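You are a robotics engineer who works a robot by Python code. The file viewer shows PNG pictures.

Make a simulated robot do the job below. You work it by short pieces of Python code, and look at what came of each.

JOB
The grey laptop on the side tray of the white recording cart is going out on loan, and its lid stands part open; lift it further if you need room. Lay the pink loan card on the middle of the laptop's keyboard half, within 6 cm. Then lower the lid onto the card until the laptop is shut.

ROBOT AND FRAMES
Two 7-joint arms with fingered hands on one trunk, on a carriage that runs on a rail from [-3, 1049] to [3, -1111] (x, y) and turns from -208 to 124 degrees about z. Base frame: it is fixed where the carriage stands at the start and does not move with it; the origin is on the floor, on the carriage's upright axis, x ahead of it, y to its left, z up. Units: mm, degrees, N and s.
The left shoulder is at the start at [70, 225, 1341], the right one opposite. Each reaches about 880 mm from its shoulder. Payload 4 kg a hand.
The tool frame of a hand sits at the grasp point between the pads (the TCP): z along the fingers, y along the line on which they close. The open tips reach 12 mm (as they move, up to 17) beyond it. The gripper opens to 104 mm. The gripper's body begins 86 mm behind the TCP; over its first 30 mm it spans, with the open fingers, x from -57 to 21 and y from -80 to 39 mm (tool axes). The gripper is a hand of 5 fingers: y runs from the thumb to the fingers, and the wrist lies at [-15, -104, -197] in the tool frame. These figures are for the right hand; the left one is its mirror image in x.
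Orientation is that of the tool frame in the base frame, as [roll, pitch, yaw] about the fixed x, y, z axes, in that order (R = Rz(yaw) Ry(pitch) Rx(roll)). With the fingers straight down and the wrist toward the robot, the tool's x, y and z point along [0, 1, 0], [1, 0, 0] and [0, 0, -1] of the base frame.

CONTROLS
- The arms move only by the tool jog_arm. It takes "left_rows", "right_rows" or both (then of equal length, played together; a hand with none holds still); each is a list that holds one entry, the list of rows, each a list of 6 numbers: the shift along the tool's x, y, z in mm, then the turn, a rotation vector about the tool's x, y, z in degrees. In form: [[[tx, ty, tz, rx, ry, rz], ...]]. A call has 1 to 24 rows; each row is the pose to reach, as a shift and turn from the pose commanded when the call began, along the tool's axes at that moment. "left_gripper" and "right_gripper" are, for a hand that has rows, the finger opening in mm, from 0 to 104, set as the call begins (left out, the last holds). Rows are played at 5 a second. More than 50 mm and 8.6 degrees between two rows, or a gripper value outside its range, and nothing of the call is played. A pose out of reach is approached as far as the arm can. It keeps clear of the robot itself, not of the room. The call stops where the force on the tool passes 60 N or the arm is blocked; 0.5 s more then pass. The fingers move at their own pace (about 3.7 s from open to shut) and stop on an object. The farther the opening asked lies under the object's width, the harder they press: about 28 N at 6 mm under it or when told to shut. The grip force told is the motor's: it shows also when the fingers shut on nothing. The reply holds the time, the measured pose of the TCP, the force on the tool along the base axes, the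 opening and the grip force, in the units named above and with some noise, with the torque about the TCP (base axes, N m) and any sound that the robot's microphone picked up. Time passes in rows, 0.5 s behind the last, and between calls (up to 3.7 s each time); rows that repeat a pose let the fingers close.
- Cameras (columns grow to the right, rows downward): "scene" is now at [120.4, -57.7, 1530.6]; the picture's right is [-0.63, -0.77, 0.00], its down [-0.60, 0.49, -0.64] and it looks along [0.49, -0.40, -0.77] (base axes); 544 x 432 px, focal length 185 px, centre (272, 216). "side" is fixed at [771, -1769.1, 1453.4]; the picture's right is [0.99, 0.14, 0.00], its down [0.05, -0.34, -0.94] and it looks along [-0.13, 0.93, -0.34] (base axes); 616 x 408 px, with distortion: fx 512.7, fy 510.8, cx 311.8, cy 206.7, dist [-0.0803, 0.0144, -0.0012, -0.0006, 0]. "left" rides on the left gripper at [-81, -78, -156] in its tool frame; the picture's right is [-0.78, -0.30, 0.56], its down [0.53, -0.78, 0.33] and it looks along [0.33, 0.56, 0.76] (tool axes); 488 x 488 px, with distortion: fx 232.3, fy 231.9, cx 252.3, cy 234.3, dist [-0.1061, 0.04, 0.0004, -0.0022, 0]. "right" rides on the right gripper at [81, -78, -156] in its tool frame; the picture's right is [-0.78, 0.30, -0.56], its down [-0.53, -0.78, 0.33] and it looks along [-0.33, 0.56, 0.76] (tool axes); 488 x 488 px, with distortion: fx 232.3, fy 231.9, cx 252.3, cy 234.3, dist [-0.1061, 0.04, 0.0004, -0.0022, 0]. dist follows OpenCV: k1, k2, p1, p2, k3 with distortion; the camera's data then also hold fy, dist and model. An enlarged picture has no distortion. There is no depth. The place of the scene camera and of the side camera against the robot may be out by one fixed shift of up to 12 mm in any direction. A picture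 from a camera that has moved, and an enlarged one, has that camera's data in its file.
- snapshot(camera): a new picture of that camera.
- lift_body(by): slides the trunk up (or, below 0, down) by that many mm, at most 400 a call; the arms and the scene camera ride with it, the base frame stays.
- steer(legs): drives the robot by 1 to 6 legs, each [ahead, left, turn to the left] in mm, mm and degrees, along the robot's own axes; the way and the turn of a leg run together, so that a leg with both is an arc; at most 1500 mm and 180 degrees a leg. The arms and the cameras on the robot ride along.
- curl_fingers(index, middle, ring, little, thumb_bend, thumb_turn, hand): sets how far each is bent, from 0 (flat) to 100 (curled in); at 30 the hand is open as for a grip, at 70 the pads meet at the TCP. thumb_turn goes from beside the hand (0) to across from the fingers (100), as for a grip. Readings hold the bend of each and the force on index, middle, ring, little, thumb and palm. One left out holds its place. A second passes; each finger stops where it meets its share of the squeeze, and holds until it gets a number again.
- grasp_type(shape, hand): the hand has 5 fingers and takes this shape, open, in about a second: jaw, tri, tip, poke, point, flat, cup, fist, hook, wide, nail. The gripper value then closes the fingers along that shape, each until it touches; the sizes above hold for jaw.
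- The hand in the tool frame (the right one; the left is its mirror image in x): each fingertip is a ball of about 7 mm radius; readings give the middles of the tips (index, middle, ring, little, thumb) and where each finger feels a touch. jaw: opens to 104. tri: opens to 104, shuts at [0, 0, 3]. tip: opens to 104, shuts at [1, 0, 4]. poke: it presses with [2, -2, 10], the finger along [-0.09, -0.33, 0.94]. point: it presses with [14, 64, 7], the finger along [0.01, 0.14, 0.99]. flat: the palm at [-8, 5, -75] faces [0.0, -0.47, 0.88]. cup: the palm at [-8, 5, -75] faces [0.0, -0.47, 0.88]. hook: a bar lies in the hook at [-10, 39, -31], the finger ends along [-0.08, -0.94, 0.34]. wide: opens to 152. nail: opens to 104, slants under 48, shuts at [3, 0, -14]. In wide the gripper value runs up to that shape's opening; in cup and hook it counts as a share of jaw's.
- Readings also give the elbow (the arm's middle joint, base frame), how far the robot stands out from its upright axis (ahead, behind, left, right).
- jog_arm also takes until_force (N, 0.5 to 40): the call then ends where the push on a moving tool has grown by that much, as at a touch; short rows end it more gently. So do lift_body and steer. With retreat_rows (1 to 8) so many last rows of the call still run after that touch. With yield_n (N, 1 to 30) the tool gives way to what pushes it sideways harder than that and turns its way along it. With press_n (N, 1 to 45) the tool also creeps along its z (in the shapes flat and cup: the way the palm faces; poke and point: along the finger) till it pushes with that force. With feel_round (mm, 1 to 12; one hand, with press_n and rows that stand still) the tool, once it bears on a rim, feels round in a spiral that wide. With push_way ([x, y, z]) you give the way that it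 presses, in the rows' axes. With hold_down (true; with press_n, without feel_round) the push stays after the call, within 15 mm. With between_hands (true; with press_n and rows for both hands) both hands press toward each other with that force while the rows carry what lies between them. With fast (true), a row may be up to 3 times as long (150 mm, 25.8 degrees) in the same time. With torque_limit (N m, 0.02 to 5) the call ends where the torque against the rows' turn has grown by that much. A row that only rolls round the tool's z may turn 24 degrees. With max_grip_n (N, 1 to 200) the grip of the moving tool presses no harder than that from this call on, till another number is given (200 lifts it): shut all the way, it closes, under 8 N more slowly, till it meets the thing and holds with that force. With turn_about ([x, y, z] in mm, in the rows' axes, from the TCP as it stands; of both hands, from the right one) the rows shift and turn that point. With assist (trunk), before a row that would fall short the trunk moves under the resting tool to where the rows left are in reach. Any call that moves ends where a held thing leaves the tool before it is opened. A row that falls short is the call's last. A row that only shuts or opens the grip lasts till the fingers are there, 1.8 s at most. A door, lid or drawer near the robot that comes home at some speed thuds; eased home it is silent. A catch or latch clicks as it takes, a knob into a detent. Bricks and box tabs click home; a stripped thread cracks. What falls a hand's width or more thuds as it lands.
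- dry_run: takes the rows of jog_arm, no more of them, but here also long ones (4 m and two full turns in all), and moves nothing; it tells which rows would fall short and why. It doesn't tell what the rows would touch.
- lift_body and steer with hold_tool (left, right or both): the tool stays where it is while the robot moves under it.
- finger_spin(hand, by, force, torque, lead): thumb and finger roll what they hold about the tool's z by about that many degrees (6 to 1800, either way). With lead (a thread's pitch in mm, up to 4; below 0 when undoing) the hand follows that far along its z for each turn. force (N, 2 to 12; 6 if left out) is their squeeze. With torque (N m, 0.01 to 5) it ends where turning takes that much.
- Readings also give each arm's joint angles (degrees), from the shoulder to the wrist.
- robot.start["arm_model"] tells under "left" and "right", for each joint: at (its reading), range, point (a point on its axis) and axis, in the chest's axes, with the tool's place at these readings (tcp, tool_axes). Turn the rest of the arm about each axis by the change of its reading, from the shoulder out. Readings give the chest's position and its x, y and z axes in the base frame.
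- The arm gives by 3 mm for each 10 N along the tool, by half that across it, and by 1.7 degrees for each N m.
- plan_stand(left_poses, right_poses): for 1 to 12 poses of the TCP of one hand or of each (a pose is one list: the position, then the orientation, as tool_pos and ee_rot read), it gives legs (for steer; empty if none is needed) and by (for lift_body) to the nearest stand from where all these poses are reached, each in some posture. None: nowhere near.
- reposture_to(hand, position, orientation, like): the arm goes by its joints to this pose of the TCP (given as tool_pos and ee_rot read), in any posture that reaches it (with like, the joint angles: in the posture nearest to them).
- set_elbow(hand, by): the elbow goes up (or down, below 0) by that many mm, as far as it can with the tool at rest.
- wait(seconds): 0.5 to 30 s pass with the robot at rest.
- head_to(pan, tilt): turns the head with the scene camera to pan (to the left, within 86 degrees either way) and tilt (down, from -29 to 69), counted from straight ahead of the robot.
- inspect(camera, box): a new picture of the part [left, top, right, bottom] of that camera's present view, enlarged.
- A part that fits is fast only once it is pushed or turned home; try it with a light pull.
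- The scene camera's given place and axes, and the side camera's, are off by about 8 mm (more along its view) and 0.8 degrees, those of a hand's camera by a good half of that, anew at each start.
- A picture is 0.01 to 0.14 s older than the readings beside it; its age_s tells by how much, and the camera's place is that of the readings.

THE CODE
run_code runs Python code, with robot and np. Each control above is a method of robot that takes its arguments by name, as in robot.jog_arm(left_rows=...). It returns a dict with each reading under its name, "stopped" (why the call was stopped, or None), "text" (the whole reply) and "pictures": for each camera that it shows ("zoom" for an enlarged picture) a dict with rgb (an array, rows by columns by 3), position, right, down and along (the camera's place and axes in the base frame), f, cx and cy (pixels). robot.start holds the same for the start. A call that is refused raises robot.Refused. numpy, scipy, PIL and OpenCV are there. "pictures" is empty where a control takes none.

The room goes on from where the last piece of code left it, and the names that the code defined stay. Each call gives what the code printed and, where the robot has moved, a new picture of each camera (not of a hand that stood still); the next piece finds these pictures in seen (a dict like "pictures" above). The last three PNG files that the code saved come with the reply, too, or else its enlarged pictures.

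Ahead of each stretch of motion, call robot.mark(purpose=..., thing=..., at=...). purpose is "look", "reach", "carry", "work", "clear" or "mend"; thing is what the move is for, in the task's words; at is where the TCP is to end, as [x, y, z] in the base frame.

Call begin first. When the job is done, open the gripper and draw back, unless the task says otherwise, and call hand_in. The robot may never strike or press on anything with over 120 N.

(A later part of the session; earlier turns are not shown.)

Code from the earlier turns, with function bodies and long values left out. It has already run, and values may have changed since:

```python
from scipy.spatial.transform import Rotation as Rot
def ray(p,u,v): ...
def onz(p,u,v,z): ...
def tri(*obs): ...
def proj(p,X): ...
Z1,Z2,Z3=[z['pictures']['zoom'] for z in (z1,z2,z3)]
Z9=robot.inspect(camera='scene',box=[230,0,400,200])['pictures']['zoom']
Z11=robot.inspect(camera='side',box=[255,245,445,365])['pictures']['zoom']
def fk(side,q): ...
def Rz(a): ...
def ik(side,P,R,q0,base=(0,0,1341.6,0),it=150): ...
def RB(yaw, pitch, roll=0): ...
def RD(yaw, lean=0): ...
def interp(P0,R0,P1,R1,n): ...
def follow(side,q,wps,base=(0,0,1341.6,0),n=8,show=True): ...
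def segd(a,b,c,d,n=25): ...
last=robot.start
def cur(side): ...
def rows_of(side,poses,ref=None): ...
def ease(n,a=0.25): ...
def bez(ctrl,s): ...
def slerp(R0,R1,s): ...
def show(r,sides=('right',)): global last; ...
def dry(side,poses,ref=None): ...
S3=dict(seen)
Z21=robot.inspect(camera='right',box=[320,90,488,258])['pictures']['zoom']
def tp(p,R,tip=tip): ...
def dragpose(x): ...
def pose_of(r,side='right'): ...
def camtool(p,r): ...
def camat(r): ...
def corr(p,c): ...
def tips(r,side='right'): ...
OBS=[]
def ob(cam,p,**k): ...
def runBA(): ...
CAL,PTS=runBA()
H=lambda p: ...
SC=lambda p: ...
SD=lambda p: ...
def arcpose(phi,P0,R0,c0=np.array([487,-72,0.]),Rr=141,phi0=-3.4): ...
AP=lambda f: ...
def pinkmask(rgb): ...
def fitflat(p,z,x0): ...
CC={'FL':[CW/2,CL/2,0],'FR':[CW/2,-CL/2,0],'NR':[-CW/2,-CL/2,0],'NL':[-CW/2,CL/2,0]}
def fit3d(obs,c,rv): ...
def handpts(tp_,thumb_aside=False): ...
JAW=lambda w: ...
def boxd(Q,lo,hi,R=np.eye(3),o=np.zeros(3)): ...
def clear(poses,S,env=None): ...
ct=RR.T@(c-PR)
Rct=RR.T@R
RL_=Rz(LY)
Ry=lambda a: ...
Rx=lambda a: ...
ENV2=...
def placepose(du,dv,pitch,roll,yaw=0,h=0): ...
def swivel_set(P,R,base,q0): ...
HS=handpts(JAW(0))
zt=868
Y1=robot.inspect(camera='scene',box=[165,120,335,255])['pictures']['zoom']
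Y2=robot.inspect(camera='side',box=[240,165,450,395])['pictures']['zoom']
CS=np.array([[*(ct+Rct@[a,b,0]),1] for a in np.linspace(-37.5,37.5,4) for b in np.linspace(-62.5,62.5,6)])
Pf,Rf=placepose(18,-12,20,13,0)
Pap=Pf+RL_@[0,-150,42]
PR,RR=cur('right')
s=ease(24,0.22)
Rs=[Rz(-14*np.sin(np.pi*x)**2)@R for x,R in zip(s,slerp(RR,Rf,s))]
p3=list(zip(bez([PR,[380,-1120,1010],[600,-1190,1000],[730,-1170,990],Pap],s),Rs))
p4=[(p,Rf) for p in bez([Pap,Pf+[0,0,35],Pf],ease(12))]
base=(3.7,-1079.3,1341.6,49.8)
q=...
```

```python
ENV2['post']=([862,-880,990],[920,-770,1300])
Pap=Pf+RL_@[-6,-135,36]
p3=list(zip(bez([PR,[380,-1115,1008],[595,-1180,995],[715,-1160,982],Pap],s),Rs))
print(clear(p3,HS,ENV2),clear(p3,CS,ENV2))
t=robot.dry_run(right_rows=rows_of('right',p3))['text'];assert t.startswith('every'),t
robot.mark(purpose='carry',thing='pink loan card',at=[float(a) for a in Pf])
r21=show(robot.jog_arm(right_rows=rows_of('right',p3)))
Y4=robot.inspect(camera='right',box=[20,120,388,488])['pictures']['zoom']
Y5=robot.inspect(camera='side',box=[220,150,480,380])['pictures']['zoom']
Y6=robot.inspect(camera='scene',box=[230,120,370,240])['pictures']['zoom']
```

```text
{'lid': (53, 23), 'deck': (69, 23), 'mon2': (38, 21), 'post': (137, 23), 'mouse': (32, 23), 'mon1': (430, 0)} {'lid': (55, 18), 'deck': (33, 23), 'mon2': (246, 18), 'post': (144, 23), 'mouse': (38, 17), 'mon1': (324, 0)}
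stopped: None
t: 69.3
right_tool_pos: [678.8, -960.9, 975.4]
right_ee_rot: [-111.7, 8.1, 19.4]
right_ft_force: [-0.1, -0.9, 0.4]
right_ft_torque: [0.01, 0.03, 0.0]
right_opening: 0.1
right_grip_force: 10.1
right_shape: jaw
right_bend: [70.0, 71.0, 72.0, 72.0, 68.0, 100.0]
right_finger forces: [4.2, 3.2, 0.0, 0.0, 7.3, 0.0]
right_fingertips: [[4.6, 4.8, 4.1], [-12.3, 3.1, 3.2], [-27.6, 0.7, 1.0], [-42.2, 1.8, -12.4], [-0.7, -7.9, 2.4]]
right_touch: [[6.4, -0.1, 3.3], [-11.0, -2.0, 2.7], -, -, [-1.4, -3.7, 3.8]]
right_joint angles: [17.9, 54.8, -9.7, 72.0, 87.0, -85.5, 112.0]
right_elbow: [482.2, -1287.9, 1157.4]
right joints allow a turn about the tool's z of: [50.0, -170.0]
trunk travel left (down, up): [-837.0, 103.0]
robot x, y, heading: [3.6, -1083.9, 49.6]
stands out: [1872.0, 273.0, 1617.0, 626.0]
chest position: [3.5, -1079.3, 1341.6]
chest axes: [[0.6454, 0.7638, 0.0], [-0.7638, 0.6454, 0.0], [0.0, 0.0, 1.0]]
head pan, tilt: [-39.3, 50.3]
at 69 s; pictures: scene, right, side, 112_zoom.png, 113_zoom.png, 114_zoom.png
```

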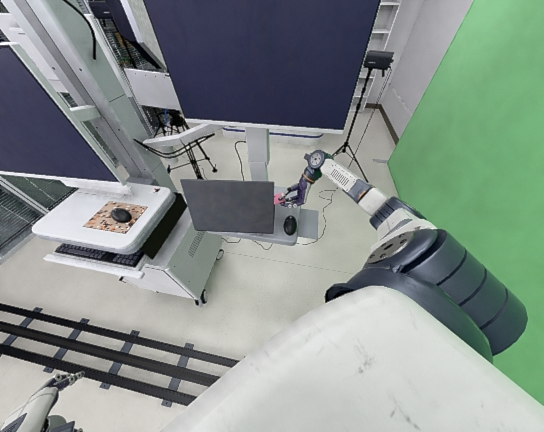

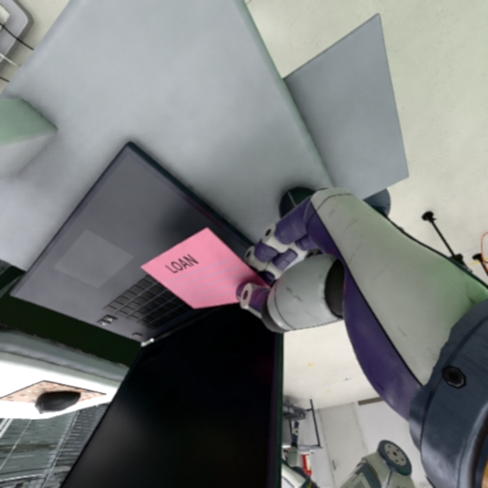

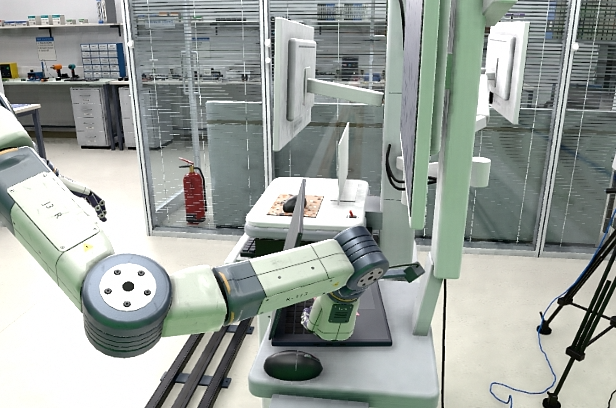

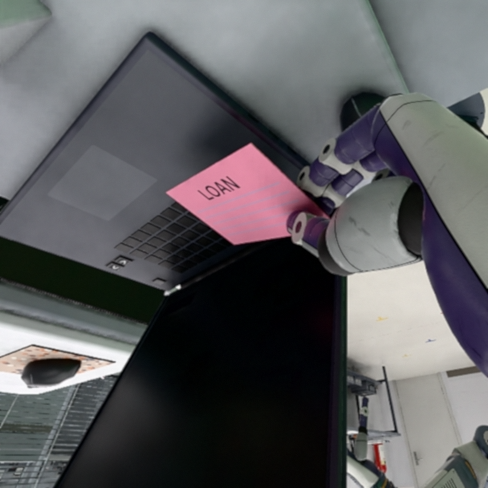

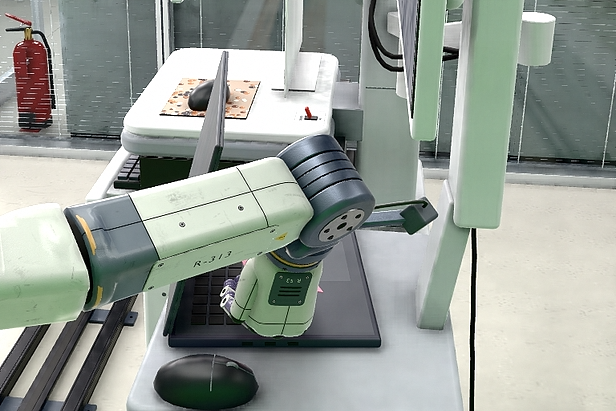

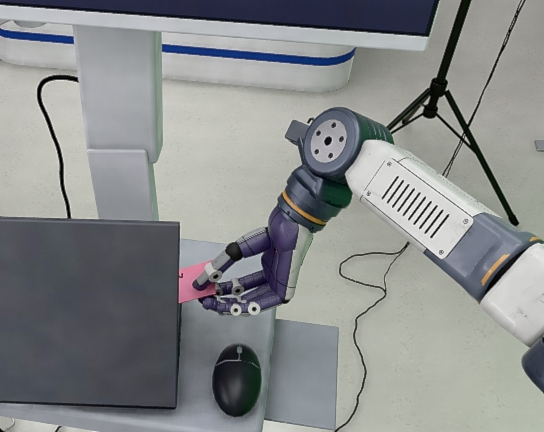

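```python
S21=dict(seen)
o={'tp4':(93,145),'tp1':(48,194),'tp2':(108,220),'tp3':(157,180),'bFR':(149,33)}
for k,uv in o.items():
    others=[({'right':H,'side':SD,'scene':SC}[c](p),*w) for c,p,n,w in OBS if n==k]
    print(k,PTS[k],onz(H(Y4),*uv,887.5),tri((H(Y4),*uv),*others))
print('bFL',onz(H(S21['right']),10,294,887.5))
PR,RR=cur('right')
print({n:proj(H(Y4),PR+RR@(ct+Rct@np.array(v)))[0] for n,v in CC.items()})
Y7=robot.inspect(camera='right',box=[0,120,240,360])['pictures']['zoom']
```

```text
tp4 [ 762.6 -807.5  888.9] [ 761.8 -801.2  887.5] (array([ 762.2, -805.3,  889.1]), array([1.5, 0.6, 1.9]))
tp1 [ 748.7 -707.7  887.7] [ 748.8 -707.2  887.5] (array([ 748.8, -707.7,  887.7]), array([0.1, 0.5, 0.4]))
tp2 [ 688.3 -712.6  886.6] [ 689.6 -714.   887.5] (array([ 688.4, -712.5,  886.5]), array([0.6, 0.3, 0.8]))
tp3 [ 701.4 -812.7  887.6] [ 702.1 -809.1  887.5] (array([ 701.5, -810.7,  887.6]), array([1.4, 0.6, 1.5]))
bFR [ 796.3 -923.   887.9] [ 798.  -918.9  887.5] (array([ 796.7, -920.8,  887.9]), array([2. , 2.2, 0.9]))
bFL [ 752.8 -594.6  887.5]
{'FL': array([165.1, 187.8]), 'FR': array([253.3, 137.7]), 'NR': array([338.1, 223.4]), 'NL': array([232.2, 241.1])}
at 69 s; pictures: 116_zoom.png
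```

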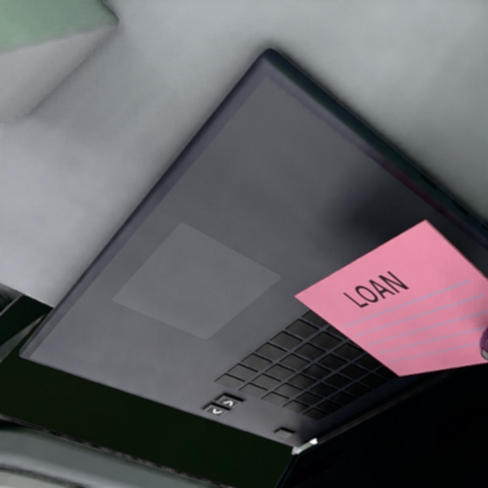

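```python
LC=np.array([657.5,-765,887.5])
c,R=fit3d([(H(Y4),'FR',(251,143)),(H(Y4),'FL',(165,192)),(H(Y4),'NL',(234,245)),(H(Y7),'FR',(425,220)),(H(Y7),'FL',(294,296)),(H(Y7),'NL',(400,377))]+[(dict(position=PR+RR@(ct+Rct@np.array(CC['NR']))+d*300,along=-d,right=np.roll(d,1),down=np.roll(d,2),f=1,cx=0,cy=0),'NR',(0,0)) for d in np.eye(3)],PR+RR@ct,Rot.from_matrix(RR@Rct).as_rotvec())
ct=RR.T@(c-PR);Rct=RR.T@R
Pf,Rf=placepose(15,-6,19,11.5,0,h=1)
s=ease(14,0.3)
p4=list(zip(bez([PR,Pf+[0,-10,32],Pf+[0,0,18],Pf],s),slerp(RR,Rf,s)))
print(Pf,clear(p4,HS,ENV2),clear(p4[-1:],handpts(JAW(50)),ENV2))
q=last['right_joint angles']
for P,R in p4: q,e,pts=ik('right',P,R,q,base)
Q=pts[5]+np.linspace(0,1,30)[:,None]*(pts[3]-pts[5]);fc=boxd(Q,*ENV2['lid']).min()-38;print('forearm clearance',fc)
t=robot.dry_run(right_rows=rows_of('right',p4))['text'];assert t.startswith('every') and fc>20,t
robot.mark(purpose='carry',thing='pink loan card',at=[float(a) for a in Pf])
r22=show(robot.jog_arm(right_rows=rows_of('right',p4)));print(tips(r22))
Y7=robot.inspect(camera='right',box=[80,140,330,390])['pictures']['zoom']
Y5=robot.inspect(camera='side',box=[240,180,440,360])['pictures']['zoom']
Y6=robot.inspect(camera='scene',box=[230,120,370,240])['pictures']['zoom']
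```

```text
centre [ 686.7 -911.5  956. ] euler [-19.2  12.2   9.1] res 0.7520570236943633
{'FL': array([ 709.3, -848.1,  928. ]), 'FR': array([ 736.4, -963.3,  968.2]), 'NR': array([ 664. , -974.9,  984. ]), 'NL': array([ 636.9, -859.7,  943.8])}
[ 663.8 -818.2  936. ] {'lid': (34, 4), 'deck': (9, 13), 'mon2': (40, 0), 'post': (46, 12), 'mouse': (29, 4), 'mon1': (383, 11)} {'lid': (37, 0), 'deck': (3, 0), 'mon2': (83, 0), 'post': (46, 0), 'mouse': (58, 0), 'mon1': (367, 0)}
forearm clearance 29.337757867529092
stopped: None
t: 72.5
right_tool_pos: [664.2, -817.2, 935.5]
right_ee_rot: [-111.7, 7.7, 17.8]
right_ft_force: [0.4, 0.5, 0.2]
right_ft_torque: [0.01, 0.02, 0.02]
right_opening: 0.1
right_grip_force: 10.0
right_shape: jaw
right_bend: [70.0, 71.0, 72.0, 72.0, 68.0, 100.0]
right_finger forces: [4.2, 3.4, 0.1, 0.0, 7.5, 0.0]
right_fingertips: [[4.6, 4.8, 4.1], [-11.4, 2.6, 3.5], [-27.6, 0.7, 1.0], [-42.2, 1.8, -12.4], [-0.7, -7.9, 2.4]]
right_touch: [[6.2, 0.0, 3.3], [-11.3, -1.4, 2.3], -, -, [-2.1, -3.3, 3.5]]
right_joint angles: [34.7, 38.0, -21.1, 60.0, 73.9, -80.3, 117.6]
right_elbow: [485.3, -1172.8, 1127.5]
right joints allow a turn about the tool's z of: [30.0, -80.0]
trunk travel left (down, up): [-837.0, 103.0]
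robot x, y, heading: [3.6, -1083.9, 49.6]
stands out: [1872.0, 273.0, 1617.0, 518.0]
chest position: [3.6, -1079.3, 1341.6]
chest axes: [[0.6454, 0.7638, 0.0], [-0.7638, 0.6454, 0.0001], [0.0001, 0.0, 1.0]]
head pan, tilt: [-39.3, 50.3]
[array([ 667.2, -814.1,  929. ]), array([ 652.3, -818.6,  933.4]), array([ 637.8, -825. ,  938.2]), array([ 628.5, -841.5,  944. ]), array([ 662.8, -812.2,  942. ])]
at 73 s; pictures: scene, right, side, 119_zoom.png, 120_zoom.png, 121_zoom.png
```

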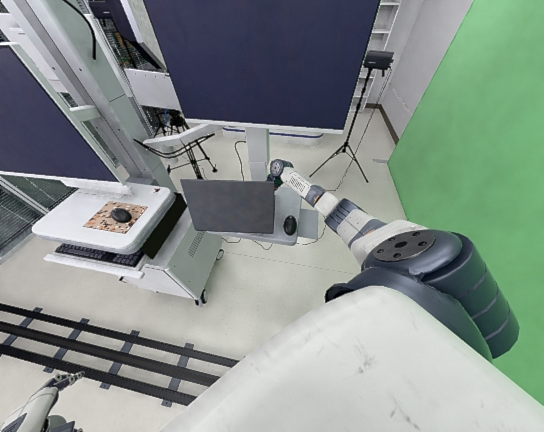

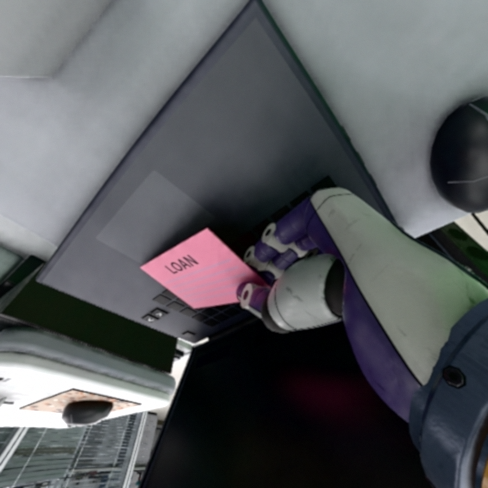

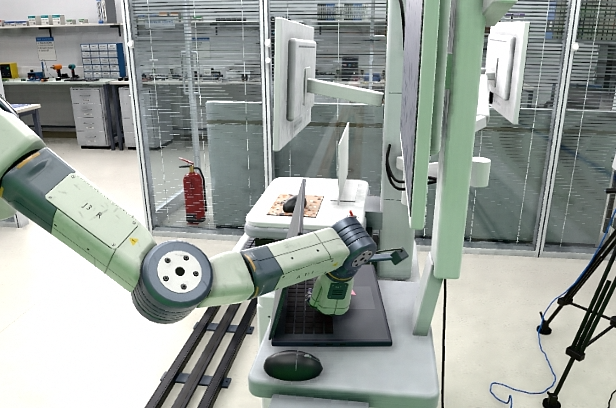

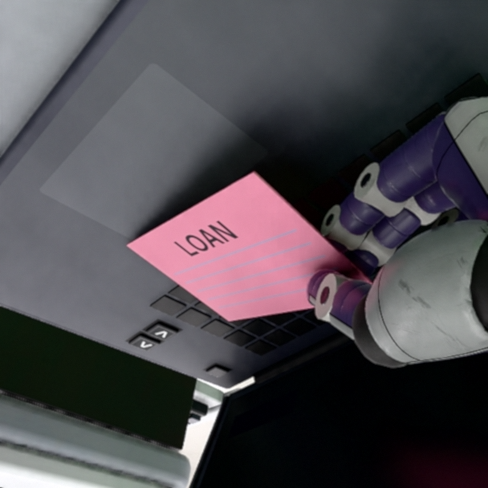

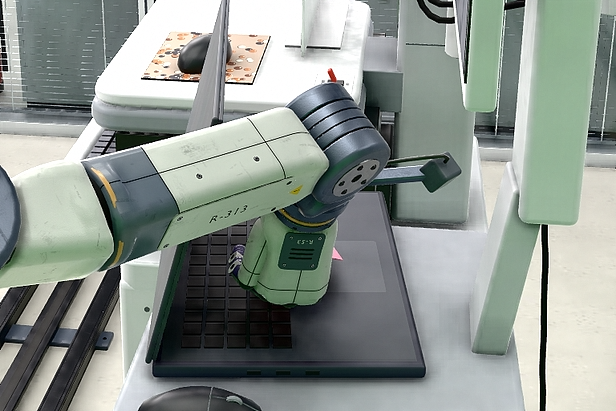

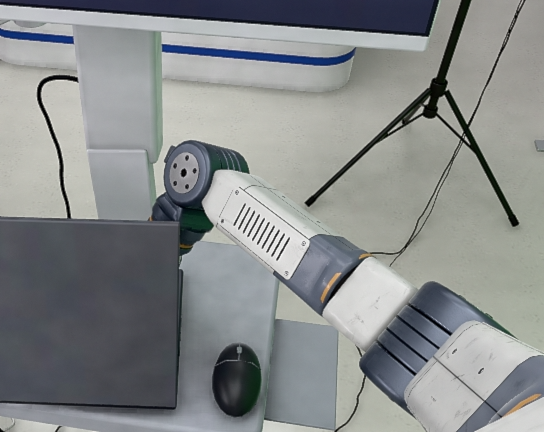

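```python
r23=show(robot.jog_arm(right_rows=[[[0,0,0,0,0,0]]],right_gripper=44));print(tips(r23))
Y7=robot.inspect(camera='right',box=[80,140,330,390])['pictures']['zoom']
Y5=robot.inspect(camera='side',box=[280,250,400,335])['pictures']['zoom']
```

```text
stopped: None
t: 73.9
right_tool_pos: [664.0, -817.1, 935.8]
right_ee_rot: [-111.6, 7.6, 17.6]
right_ft_force: [-0.1, 0.2, 0.0]
right_mean force: [0.22, 0.06, 0.0]
right_ft_torque: [-0.01, 0.02, -0.01]
right_opening: 42.7
right_grip_force: 0.0
right_shape: jaw
right_bend: [53.0, 53.0, 53.0, 54.0, 54.0, 100.0]
right_finger forces: [0.0, 0.0, 0.0, 0.0, 0.0, 0.0]
right_fingertips: [[5.9, 29.4, 4.1], [-11.0, 30.0, 3.9], [-27.0, 28.7, 0.1], [-42.3, 30.5, -13.2], [0.1, -30.5, 3.5]]
right_joint angles: [34.6, 38.0, -21.1, 60.0, 73.9, -80.3, 117.6]
right_elbow: [485.3, -1172.8, 1127.5]
right joints allow a turn about the tool's z of: [30.0, -80.0]
trunk travel left (down, up): [-837.0, 103.0]
robot x, y, heading: [3.6, -1083.9, 49.6]
stands out: [1872.0, 273.0, 1617.0, 517.0]
chest position: [3.5, -1079.3, 1341.6]
chest axes: [[0.6454, 0.7638, 0.0], [-0.7638, 0.6454, 0.0], [0.0, 0.0, 1.0]]
head pan, tilt: [-39.3, 50.3]
[array([ 668.1, -823.2,  906.4]), array([ 652.2, -828.6,  908.2]), array([ 638.3, -836.2,  912.9]), array([ 628.2, -853.1,  918.1]), array([ 663.1, -802.2,  962.6])]
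at 74 s; pictures: scene, right, side, 124_zoom.png, 125_zoom.png
```

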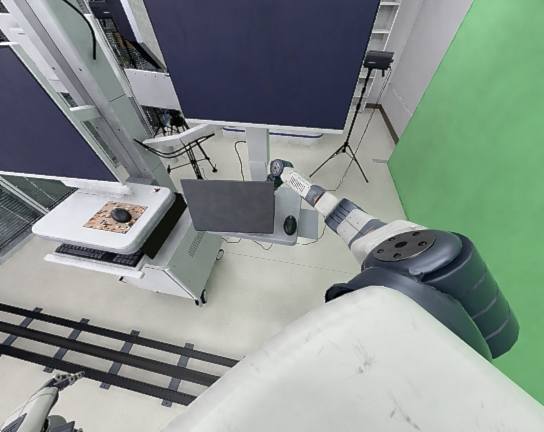

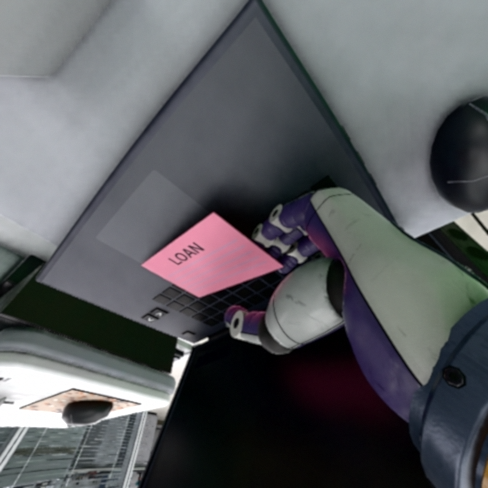

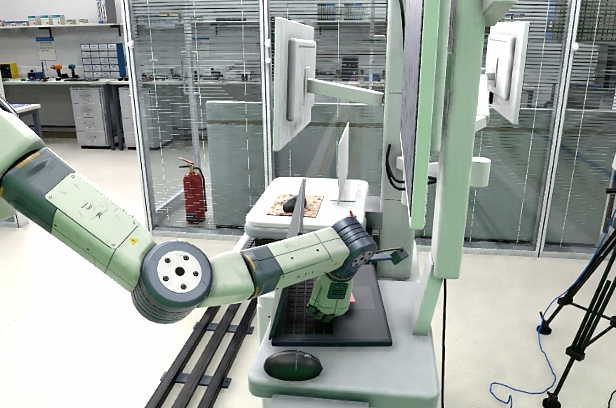

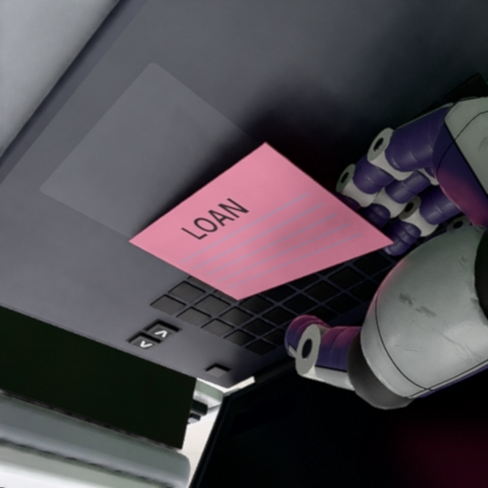

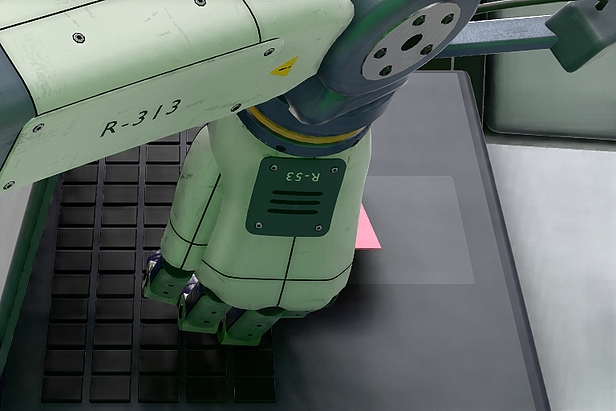

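```python
PR,RR=cur('right')
off=[(-12,-1),(-30,0),(-50,8),(-72,20),(-94,31),(-114,39),(-130,43),(-138,44)]
poses=[(PR+RL_@[0,a,b],RR) for a,b in off]
print(clear(poses,handpts(JAW(44)),ENV2))
robot.mark(purpose='clear',thing='pink loan card',at=[float(a) for a in poses[-1][0]])
r24=show(robot.jog_arm(right_rows=rows_of('right',poses)))
Y7=robot.inspect(camera='right',box=[0,120,260,380])['pictures']['zoom']
Y5=robot.inspect(camera='side',box=[240,180,440,360])['pictures']['zoom']
x,fr=fitflat(H(Y7),890,[672,-772,7.6]);print(x,fr,'offset',RL_.T@(np.r_[x[:2],887.5]-LC))
```

```text
{'lid': (41, 1), 'deck': (2, 0), 'mon2': (38, 7), 'post': (48, 0), 'mouse': (16, 3), 'mon1': (380, 0)}
stopped: None
t: 75.9
right_tool_pos: [681.9, -953.1, 980.2]
right_ee_rot: [-111.6, 7.6, 17.7]
right_ft_force: [0.1, -0.3, 0.8]
right_ft_torque: [0.02, 0.03, 0.0]
right_opening: 43.3
right_grip_force: 0.1
right_shape: jaw
right_bend: [53.0, 53.0, 53.0, 54.0, 54.0, 100.0]
right_finger forces: [0.0, 0.0, 0.0, 0.0, 0.0, 0.0]
right_fingertips: [[5.9, 29.4, 4.1], [-11.4, 29.1, 4.9], [-27.0, 28.7, 0.1], [-42.3, 30.5, -13.2], [0.1, -30.5, 3.5]]
right_joint angles: [18.2, 54.8, -9.8, 73.0, 86.6, -84.2, 114.3]
right_elbow: [480.1, -1289.9, 1158.0]
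right joints allow a turn about the tool's z of: [60.0, -170.0]
trunk travel left (down, up): [-837.0, 103.0]
robot x, y, heading: [3.6, -1083.9, 49.6]
stands out: [1872.0, 273.0, 1617.0, 621.0]
chest position: [2.0, -1079.2, 1342.0]
chest axes: [[0.6454, 0.7638, 0.0], [-0.7638, 0.6454, 0.0], [0.0, 0.0, 1.0]]
head pan, tilt: [-39.3, 50.3]
[ 670.9 -774.5    7.4] 0.5786516853932584 offset [ 12.  -11.1   0. ]
at 76 s; pictures: scene, right, side, 128_zoom.png, 129_zoom.png
```

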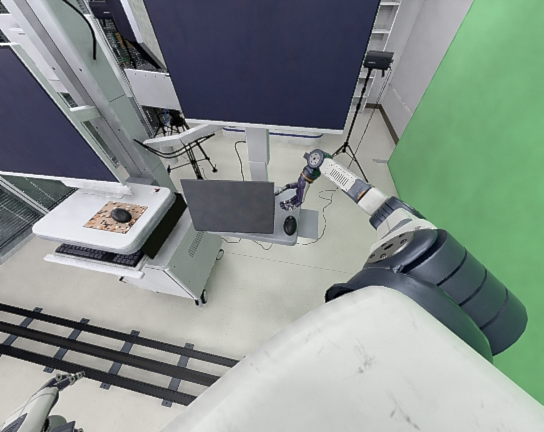

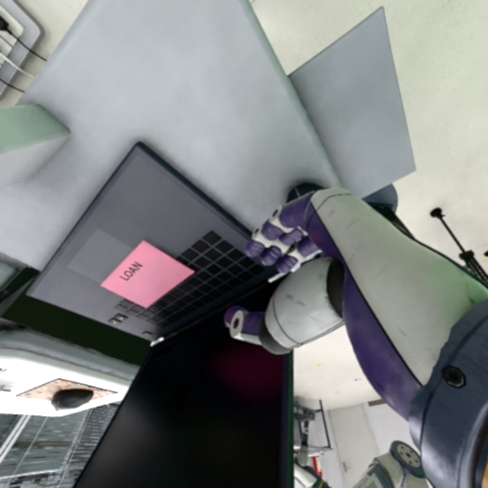

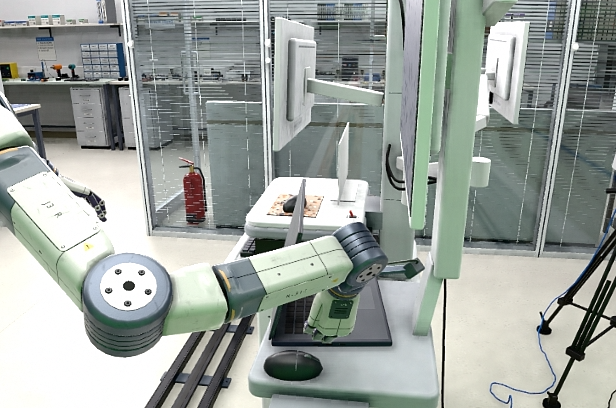

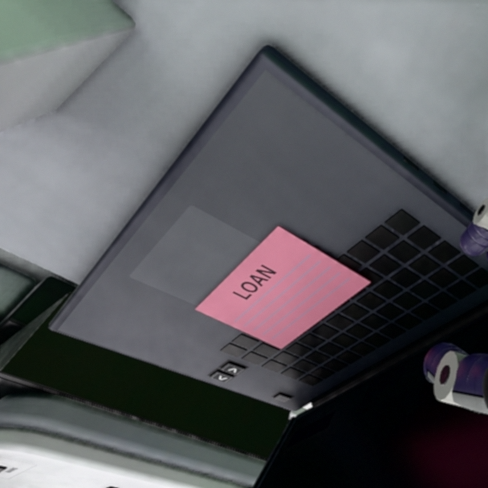

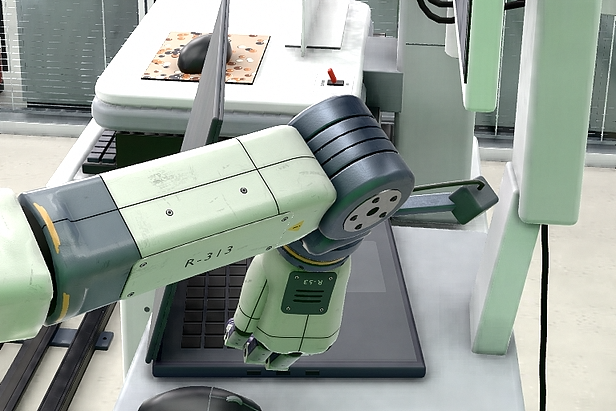

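```python
hinge=LC+RL_@[-112,0,3.5];top=np.array([603.5,-774,1110.6]);dl=RL_.T@(top-hinge);LA=np.degrees(np.arctan2(dl[2],dl[0]));print(LA,dl)
ENV2['lid']=([0,-171,-4],[232,171,4],RL_@Ry(-LA),hinge)
ftip=np.array([-11,106,-19.])
def lidpose(a,gap=0,r=203,v=-35):
    ar=np.radians(a);p=hinge+RL_@(np.array([np.cos(ar),0,np.sin(ar)])*r+np.array([-np.sin(ar),0,np.cos(ar)])*(3.5+6.5+gap)+[0,v,0])
    return tp(p,RD(14,-3+33*max(a,0)/75),ftip)
Pq,Rq=lidpose(LA,30)
PR,RR=cur('right');print(Pq,np.degrees(Rot.from_matrix(Rq@RR.T).magnitude()))
s=ease(24,0.2);sr=np.clip((s-0.12)/0.88,0,1)
p5=list(zip(bez([PR,[690,-1070,985],[480,-1130,1010],[420,-900,1035],Pq],s),slerp(RR,Rq,sr)))
print(np.array([p for p,_ in p5]));print(clear(p5,handpts(JAW(44)),ENV2))
dry('right',p5[1::2]+[lidpose(a) for a in np.linspace(LA,-1,10)])
q=last['right_joint angles']
for P,R in p5[1::2]+[lidpose(a) for a in np.linspace(LA,-1,10)]:
    q,e,pts=ik('right',P,R,q,base);Q=pts[5]+np.linspace(0,1,30)[:,None]*(pts[3]-pts[5])
    print(q,round(e,1),pts[3],pts[5],int(boxd(Q,*ENV2['lid']).min()-38))
```

```text
75.37983522491221 [ 57.3  -1.8 219.6]
[ 481.2 -822.  1027.8] 127.72756793815915
[[  682.1  -958.6   980.4]
 [  681.5  -968.6   981. ]
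 [  678.6  -982.8   982. ]
 [  671.  -1000.1   983.8]
 [  658.  -1017.2   986.3]
 [  641.3 -1030.6   989.3]
 [  622.  -1039.7   992.6]
 [  601.2 -1044.4   996.2]
 [  579.9 -1044.6   999.9]
 [  559.  -1040.5  1003.7]
 [  539.2 -1032.4  1007.5]
 [  521.2 -1020.9  1011.1]
 [  505.3 -1006.6  1014.4]
 [  491.8  -990.1  1017.5]
 [  480.6  -971.7  1020.3]
 [  471.8  -952.1  1022.8]
 [  465.6  -931.4  1025. ]
 [  461.9  -910.2  1026.7]
 [  460.9  -888.6  1028. ]
 [  462.8  -867.   1028.8]
 [  467.4  -848.6  1028.9]
 [  473.   -835.1  1028.6]
 [  478.   -826.5  1028.2]
 [  481.2  -822.   1027.8]]
{'lid': (62, 0), 'deck': (58, 0), 'mon2': (37, 1), 'post': (141, 0), 'mouse': (33, 0), 'mon1': (301, 23)}
every row is in reach
[ 14.9  56.6  -7.8  74.3  88.3 -83.9 113.6] 0.0 [  480.2 -1301.5  1163.6] [  732.8 -1104.4  1151.3] 157
[  6.   60.3  -2.6  78.5  92.1 -82.4 112.8] 0.0 [  470.1 -1332.8  1175.2] [  722.3 -1135.9  1154.1] 180
[-10.8  67.1   5.9  92.4  89.2 -76.  112.2] 0.0 [  457.5 -1377.6  1210. ] [  677.3 -1146.4  1177.3] 181
[-29.3  70.1  18.7 108.1  79.2 -72.  115.8] 0.0 [  442.7 -1407.2  1236.7] [  614.4 -1139.2  1198.5] 175
[-36.7  70.7  22.5 122.6  64.6 -73.4 122.3] 0.0 [  436.7 -1416.6  1246.3] [  544.7 -1116.5  1213.7] 176
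[-31.7  81.4   9.  133.8  50.9 -73.2 136.1] 0.0 [  472.5 -1394.8  1290.6] [  476.5 -1081.6  1221.7] 190
[  1.6  67.4 -22.4 140.1  33.2 -95.5 130.9] 0.0 [  472.7 -1354.8  1204.5] [  415.3 -1039.8  1221.9] 214
[  15.7   54.3  -39.6  140.8   15.3 -111.   121.5] 0.0 [  472.1 -1290.   1144.9] [ 364.3 -996.  1214.1] 237
[  54.3   52.2  -85.3  136.9   17.5 -115.   134.9] 0.0 [  534.8 -1196.7  1212.2] [ 326.  -953.7 1199. ] 211
[  79.4   39.  -114.7  130.2   24.  -114.7  144.1] 0.0 [  547.4 -1094.3  1282.8] [ 302.9 -915.6 1177.5] 185
[  82.1   32.5 -119.8  124.3   20.4 -115.   138.6] 0.0 [  537.6 -1056.7  1291.2] [ 298.2 -891.2 1156.7] 177
[  83.2   30.4 -122.3  121.5   18.3 -114.2  135.7] 0.0 [  533.7 -1044.9  1295.1] [ 301.  -882.5 1145.8] 175
[  84.2   33.  -123.7  118.4   16.7 -108.7  134.3] 0.0 [  539.6 -1058.6  1300.7] [ 329.7 -878.6 1138.3] 171
[  86.1   36.6 -123.   116.4   18.8 -101.1  131.3] 0.0 [  547.1 -1078.2  1311.4] [ 362.  -873.9 1147.5] 167
[  87.2   39.5 -122.4  113.4   21.1  -93.7  128.2] 0.0 [  551.7 -1094.1  1317.6] [ 393.8 -869.1 1152.4] 157
[  87.6   41.4 -121.9  109.5   23.6  -86.5  125.1] 0.0 [  554.3 -1105.4  1320. ] [ 424.6 -864.3 1152.9] 141
[  87.4   42.6 -121.4  105.    26.5  -79.8  121.9] 0.0 [  555.5 -1112.   1319.3] [ 453.8 -859.7 1149.5] 120
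[  86.6   43.  -121.   100.    29.7  -73.5  118.7] 0.0 [  555.6 -1114.3  1315.9] [ 480.9 -855.1 1142.5] 94
[  85.4   42.7 -120.7   94.7   33.2  -67.7  115.4] 0.0 [  554.9 -1113.   1310.3] [ 505.4 -850.8 1132.4] 67
[  83.7   41.8 -120.4   89.2   37.2  -62.3  111.9] 0.0 [  553.3 -1108.7  1302.6] [ 526.9 -846.8 1119.5] 43
[  81.8   40.5 -120.2   83.7   41.6  -57.5  108.1] 0.0 [  550.8 -1102.4  1293.2] [ 545.1 -843.1 1104.6] 21
[  79.5   38.9 -120.    78.3   45.6  -53.4  104.6] 0.0 [  547.2 -1094.5  1281.4] [ 558.5 -840.2 1086.5] 3
at 76 s; pictures: scene, side
```

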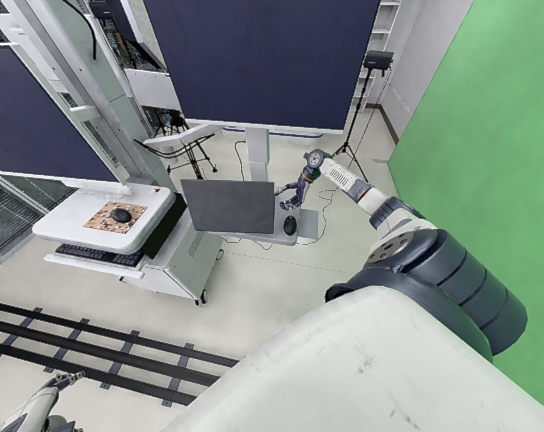

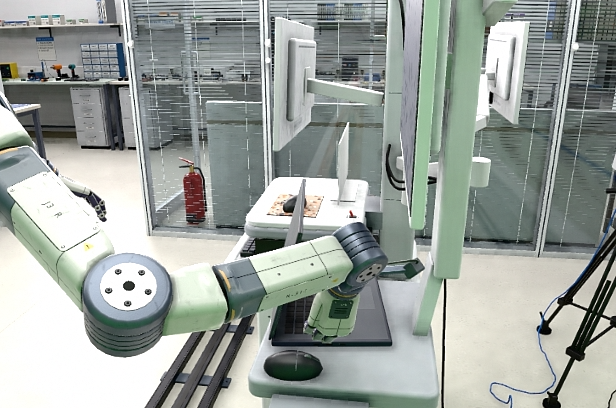

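```python
def lidpose(a,gap=0,r=203,v=-15,yaw=None,lean=None):
    ar=np.radians(a);p=hinge+RL_@(np.array([np.cos(ar),0,np.sin(ar)])*r+np.array([-np.sin(ar),0,np.cos(ar)])*(3.5+6.5+gap)+[0,v,0])
    return tp(p,RD(yaw or HY,-3+((lean or HL)+3)*max(a,0)/75),ftip)
for HY,HL in [(30,30),(40,30),(40,40),(50,35)]:
    Pq,Rq=lidpose(LA,30)
    for zz in (975,):
        p5=list(zip(bez([PR,[690,-1060,982],[490,-1090,zz],[450,-920,zz+10],Pq],s),slerp(RR,Rq,sr)))
        q=np.array(last['right_joint angles']);tot=np.zeros(7);mx4=0
        for P,R in p5:
            q2,e,pts=ik('right',P,R,q,base);tot+=np.abs(q2-q);q=q2;mx4=max(mx4,q[3])
        print(HY,HL,'travel',tot,'max elbow %.0f'%mx4,q,pts[3],clear(p5,handpts(JAW(44)),ENV2))
```

```text
30 30 travel [107.3  48.6  99.4  74.4 119.7  53.1  63.6] max elbow 138 [ 25.8  43.  -60.4 127.8 -23.5 -91.9  81.3] [  467.2 -1219.   1111.4] {'lid': (49, 14), 'deck': (58, 0), 'mon2': (38, 0), 'post': (141, 0), 'mouse': (32, 3), 'mon1': (313, 23)}
40 30 travel [103.   37.8  93.3  72.6 117.   46.7  59.7] max elbow 138 [ 15.5  49.1 -49.3 131.  -21.1 -75.8  75.6] [  458.  -1273.4  1119.6] {'lid': (46, 14), 'deck': (58, 0), 'mon2': (38, 0), 'post': (141, 0), 'mouse': (32, 3), 'mon1': (323, 23)}
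40 40 travel [101.8  36.1  96.2  78.3 134.7  51.2  58.2] max elbow 138 [ 11.   47.4 -51.  125.1 -38.7 -69.2  83.8] [  441.8 -1281.2  1107. ] {'lid': (39, 23), 'deck': (58, 0), 'mon2': (38, 0), 'post': (141, 0), 'mouse': (32, 3), 'mon1': (323, 23)}
50 35 travel [ 96.8  26.9  87.   73.7 121.1  45.   49.8] max elbow 138 [  2.6  53.2 -37.6 128.9 -25.4 -54.4  74.8] [  439.6 -1322.4  1129. ] {'lid': (34, 23), 'deck': (58, 0), 'mon2': (38, 0), 'post': (141, 0), 'mouse': (32, 3), 'mon1': (332, 23)}
at 76 s; pictures: none, as the robot has not moved
```

```python
HY,HL=32,30
Pq,Rq=lidpose(LA,30)
p5=list(zip(bez([PR,[690,-1060,982],[490,-1090,975],[450,-920,985],Pq],s),slerp(RR,Rq,sr)))
t=robot.dry_run(right_rows=rows_of('right',p5[1::2]+[lidpose(a) for a in np.linspace(LA,-1,10)]))['text'];assert t.startswith('every'),t
robot.mark(purpose='reach',thing='laptop lid',at=[float(a) for a in lidpose(LA)[0]])
r25=show(robot.jog_arm(right_rows=rows_of('right',p5),right_gripper=90))
assert r25['stopped'] is None
r26=show(robot.grasp_type(shape='flat',hand='right'));print(tips(r26))
Y5=robot.inspect(camera='side',box=[150,140,440,370])['pictures']['zoom']
print(fitflat(SD(Y5),890,[672,-772,7.6]))
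```

```text
stopped: None
t: 81.2
right_tool_pos: [486.1, -827.1, 1027.7]
right_ee_rot: [149.8, 0.3, 122.0]
right_ft_force: [-0.4, -0.2, 0.1]
right_ft_torque: [-0.02, 0.0, 0.01]
right_opening: 91.1
right_grip_force: 0.1
right_shape: jaw
right_bend: [36.0, 35.0, 35.0, 36.0, 35.0, 98.0]
right_finger forces: [0.0, 0.1, 0.1, 0.1, 0.1, 0.0]
right_fingertips: [[6.0, 50.5, 4.5], [-11.1, 52.1, 4.2], [-26.7, 53.2, 0.7], [-42.4, 51.2, -16.2], [0.3, -53.0, 2.7]]
right_joint angles: [22.2, 43.4, -56.1, 128.2, -23.8, -87.8, 78.5]
right_elbow: [458.8, -1232.8, 1104.2]
right joints allow a turn about the tool's z of: [80.0, -310.0]
trunk travel left (down, up): [-837.0, 103.0]
robot x, y, heading: [3.6, -1083.9, 49.6]
stands out: [1872.0, 273.0, 1617.0, 523.0]
chest position: [2.0, -1079.1, 1341.8]
chest axes: [[0.6454, 0.7638, -0.0001], [-0.7638, 0.6454, 0.0], [0.0, 0.0001, 1.0]]
head pan, tilt: [-39.3, 50.3]
stopped: None
t: 82.1
right_tool_pos: [486.0, -827.5, 1027.7]
right_ee_rot: [149.7, 0.1, 122.1]
right_ft_force: [-0.2, 0.3, 0.6]
right_ft_torque: [0.0, -0.01, 0.02]
right_opening: 95.8
right_grip_force: 0.1
right_shape: flat
right_bend: [1.0, 2.0, 3.0, 4.0, 32.0, 8.0]
right_finger forces: [0.0, 0.0, 0.0, 0.0, 0.0, 0.0]
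right_fingertips: [[11.0, 95.1, -22.9], [-10.9, 103.3, -16.4], [-31.5, 94.9, -21.2], [-53.0, 72.6, -32.9], [47.5, 52.2, -45.1]]
right_joint angles: [22.1, 43.5, -56.1, 128.2, -23.8, -87.8, 78.6]
right_elbow: [458.8, -1232.8, 1104.2]
trunk travel left (down, up): [-837.0, 103.0]
robot x, y, heading: [3.6, -1083.9, 49.6]
stands out: [1872.0, 273.0, 1617.0, 523.0]
chest position: [2.0, -1079.2, 1341.8]
chest axes: [[0.6454, 0.7638, 0.0], [-0.7638, 0.6454, 0.0], [0.0, 0.0, 1.0]]
head pan, tilt: [-39.3, 50.3]
[array([ 539.9, -780.6, 1095.4]), array([ 560.3, -793.6, 1094. ]), array([ 563. , -816.2, 1093.9]), array([ 553.1, -847.8, 1092.8]), array([ 479.6, -775.3, 1092.9])]
(array([ 672. , -779.2,    9. ]), np.float64(0.6818181818181818))
at 82 s; pictures: scene, right, side, 136_zoom.png
```

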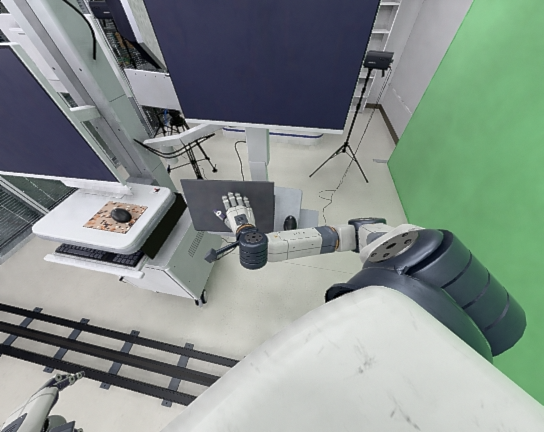

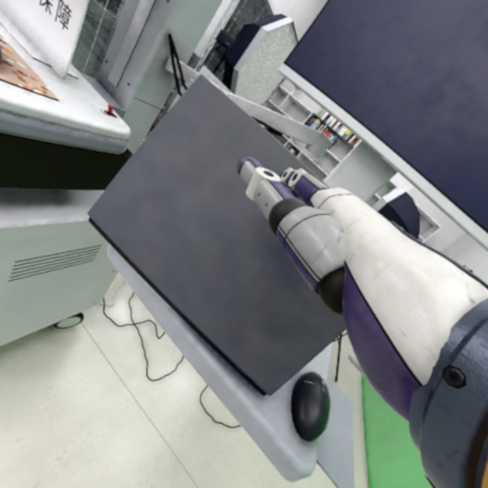

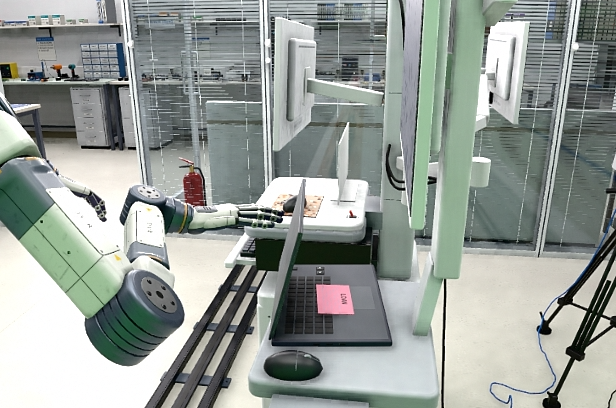

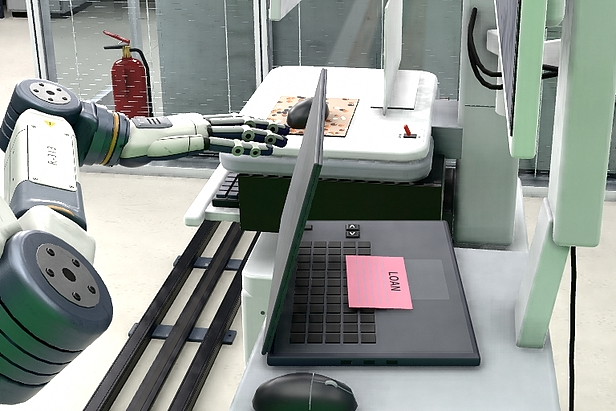

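```python
ftip=np.array([-10.9,103.5,-16.5]);HL=28
poses=[lidpose(LA,g,r=200) for g in (27,18,9,3)]+[lidpose(a,0,r=199) for a in LA-np.array([0.5,2,4.5,7.5,10.5,13.5,16.5,19.5,22.5,25,27,28])]
robot.mark(purpose='work',thing='laptop lid',at=[float(a) for a in lidpose(0,r=199)[0]])
r27=show(robot.jog_arm(right_rows=rows_of('right',poses)));print(tips(r27))
Y5=robot.inspect(camera='side',box=[150,140,440,370])['pictures']['zoom']
```

```text
stopped: None
t: 85.7
right_tool_pos: [587.7, -818.8, 998.3]
right_ee_rot: [163.4, 0.1, 122.4]
right_ft_force: [-0.3, 0.4, 0.5]
right_ft_torque: [0.03, -0.13, 0.05]
right_opening: 0.0
right_grip_force: 0.1
right_shape: flat
right_bend: [0.0, 0.0, 0.0, 0.0, 70.0, 0.0]
right_finger forces: [0.0, 1.1, 0.0, 0.0, 0.0, 0.0]
right_fingertips: [[12.6, 96.0, -24.2], [-10.7, 106.0, -20.6], [-33.6, 96.8, -23.9], [-55.6, 74.3, -36.0], [41.3, 56.3, -47.6]]
right_touch: [-, [-12.0, 110.7, -15.2], -, -, -]
right_joint angles: [29.7, 49.1, -47.9, 112.7, 4.3, -73.3, 71.1]
right_elbow: [490.0, -1234.0, 1144.5]
right joints allow a turn about the tool's z of: [100.0, -240.0]
trunk travel left (down, up): [-837.0, 103.0]
robot x, y, heading: [3.6, -1083.9, 49.6]
stands out: [1872.0, 273.0, 1617.0, 552.0]
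chest position: [2.7, -1080.2, 1341.4]
chest axes: [[0.6454, 0.7638, 0.0002], [-0.7638, 0.6454, -0.0002], [-0.0002, 0.0, 1.0]]
head pan, tilt: [-39.3, 50.3]
[array([ 652.7, -762.5, 1048.9]), array([ 674.2, -776.5, 1048.3]), array([ 678.2, -801. , 1048.9]), array([ 668.9, -833. , 1054.1]), array([ 599.6, -762.2, 1059.9])]
at 86 s; pictures: scene, right, side, 139_zoom.png
```

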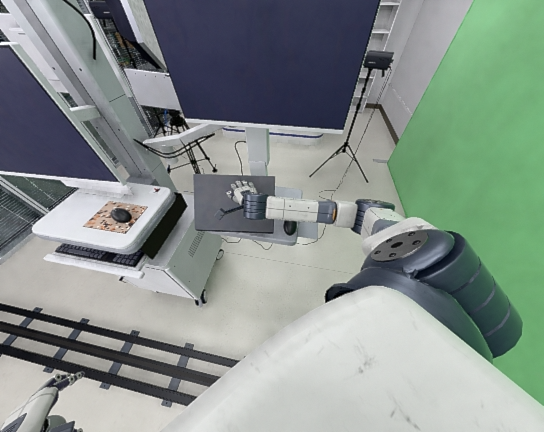

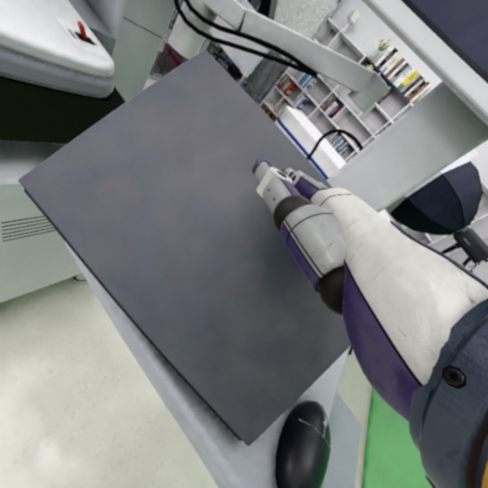

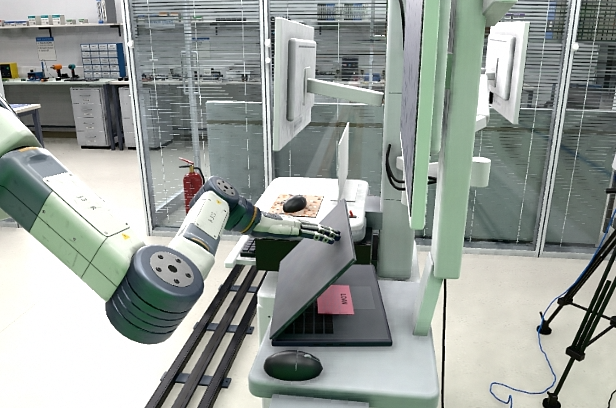

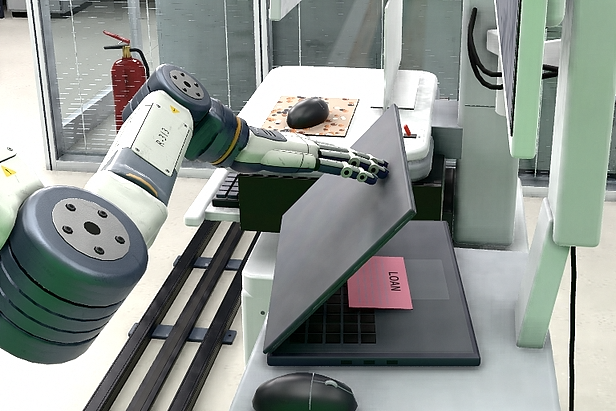

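```python
a0=LA-28
def lp(a):
    global ftip
    k=np.clip((a0-a)/15,0,1);ftip=np.array([-10.9,103.5,-16.5])*(1-k)+k*np.array([-10.7,106,-20.6])
    return lidpose(a,0,r=199)
poses=[lp(a) for a in a0+(8-a0)*ease(18,0.25)]
r28=show(robot.jog_arm(right_rows=rows_of('right',poses)));print(tips(r28))
assert r28['stopped'] is None and np.linalg.norm(r28['right_ft_force'])<8
poses=[lp(a) for a in [7.2,6.2,5.2,4.3,3.5,2.8,2.2,1.7,1.2,0.7,0.2,-0.3,-0.8,-1.3,-1.8,-2.3,-2.8,-3.3]]
r29=show(robot.jog_arm(right_rows=rows_of('right',poses),until_force=6));print(tips(r29))
Y5=robot.inspect(camera='side',box=[250,250,420,365])['pictures']['zoom']
Y8=robot.inspect(camera='side',box=[340,315,410,360])['pictures']['zoom']
```

```text
stopped: None
t: 89.7
right_tool_pos: [647.5, -817.0, 907.7]
right_ee_rot: [179.9, -0.3, 121.8]
right_ft_force: [0.9, 0.1, 0.1]
right_ft_torque: [0.02, -0.02, -0.01]
right_opening: 0.0
right_grip_force: 0.1
right_shape: flat
right_bend: [0.0, 0.0, 0.0, 0.0, 70.0, 0.0]
right_finger forces: [0.1, 0.4, 0.1, 0.0, 0.0, 0.0]
right_fingertips: [[12.6, 96.0, -24.2], [-11.5, 106.8, -18.9], [-33.6, 96.8, -23.9], [-55.6, 74.3, -36.0], [41.3, 56.3, -47.6]]
right_touch: [-, [-11.2, 106.2, -13.3], -, -, -]
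right_joint angles: [35.7, 43.9, -49.0, 86.4, 24.0, -62.1, 56.9]
right_elbow: [494.5, -1195.8, 1140.7]
right joints allow a turn about the tool's z of: [120.0, -120.0]
trunk travel left (down, up): [-837.0, 103.0]
robot x, y, heading: [3.6, -1083.9, 49.6]
stands out: [1872.0, 273.0, 1617.0, 530.0]
chest position: [2.9, -1080.1, 1340.9]
chest axes: [[0.6454, 0.7638, 0.0], [-0.7638, 0.6454, -0.0001], [-0.0001, 0.0, 1.0]]
head pan, tilt: [-39.3, 50.3]
[array([ 722.5, -755.8,  932.1]), array([ 744.4, -770.6,  926.7]), array([ 747.5, -794.7,  931.6]), array([ 740. , -825.3,  943.5]), array([ 673.6, -752.5,  955.6])]
stopped: stopped in row 17 (right hand): the force on the tool changed by as much as was asked; the commanded pose now lies on the row's line, as far along as the tool got
t: 93.5
right_tool_pos: [650.1, -815.1, 884.7]
right_ee_rot: [-178.6, 0.5, 122.1]
right_ft_force: [1.7, 0.3, 3.7]
right_ft_torque: [0.22, -0.38, 0.02]
right_opening: 0.0
right_grip_force: 0.1
right_shape: flat
right_bend: [0.0, 0.0, 0.0, 0.0, 70.0, 0.0]
right_finger forces: [0.1, 3.8, 0.1, 0.0, 0.0, 0.0]
right_fingertips: [[12.6, 96.0, -24.2], [-10.4, 107.4, -20.4], [-33.6, 96.8, -23.9], [-55.6, 74.3, -36.0], [41.3, 56.3, -47.6]]
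right_touch: [-, [-11.3, 107.3, -14.9], -, -, -]
right_joint angles: [35.8, 41.6, -49.5, 81.4, 24.4, -60.2, 54.9]
right_elbow: [493.2, -1183.0, 1133.3]
right joints allow a turn about the tool's z of: [100.0, -100.0]
trunk travel left (down, up): [-836.0, 104.0]
robot x, y, heading: [3.6, -1083.9, 49.6]
stands out: [1872.0, 273.0, 1617.0, 519.0]
chest position: [2.2, -1080.6, 1340.9]
chest axes: [[0.6454, 0.7638, 0.0007], [-0.7638, 0.6454, -0.0003], [-0.0007, -0.0003, 1.0]]
head pan, tilt: [-39.3, 50.3]
heard: thud
stopped in row 17 (right hand): the force on the tool changed by as much as was asked; the commanded pose now lies on the row's line, as far along as the tool got
[array([ 725.1, -753. ,  906.4]), array([ 746.9, -766.5,  902.6]), array([ 750.3, -791.7,  906.5]), array([ 743.2, -822. ,  919.4]), array([ 676.6, -749.2,  930.5])]
at 94 s; pictures: scene, right, side, 143_zoom.png, 144_zoom.png
```

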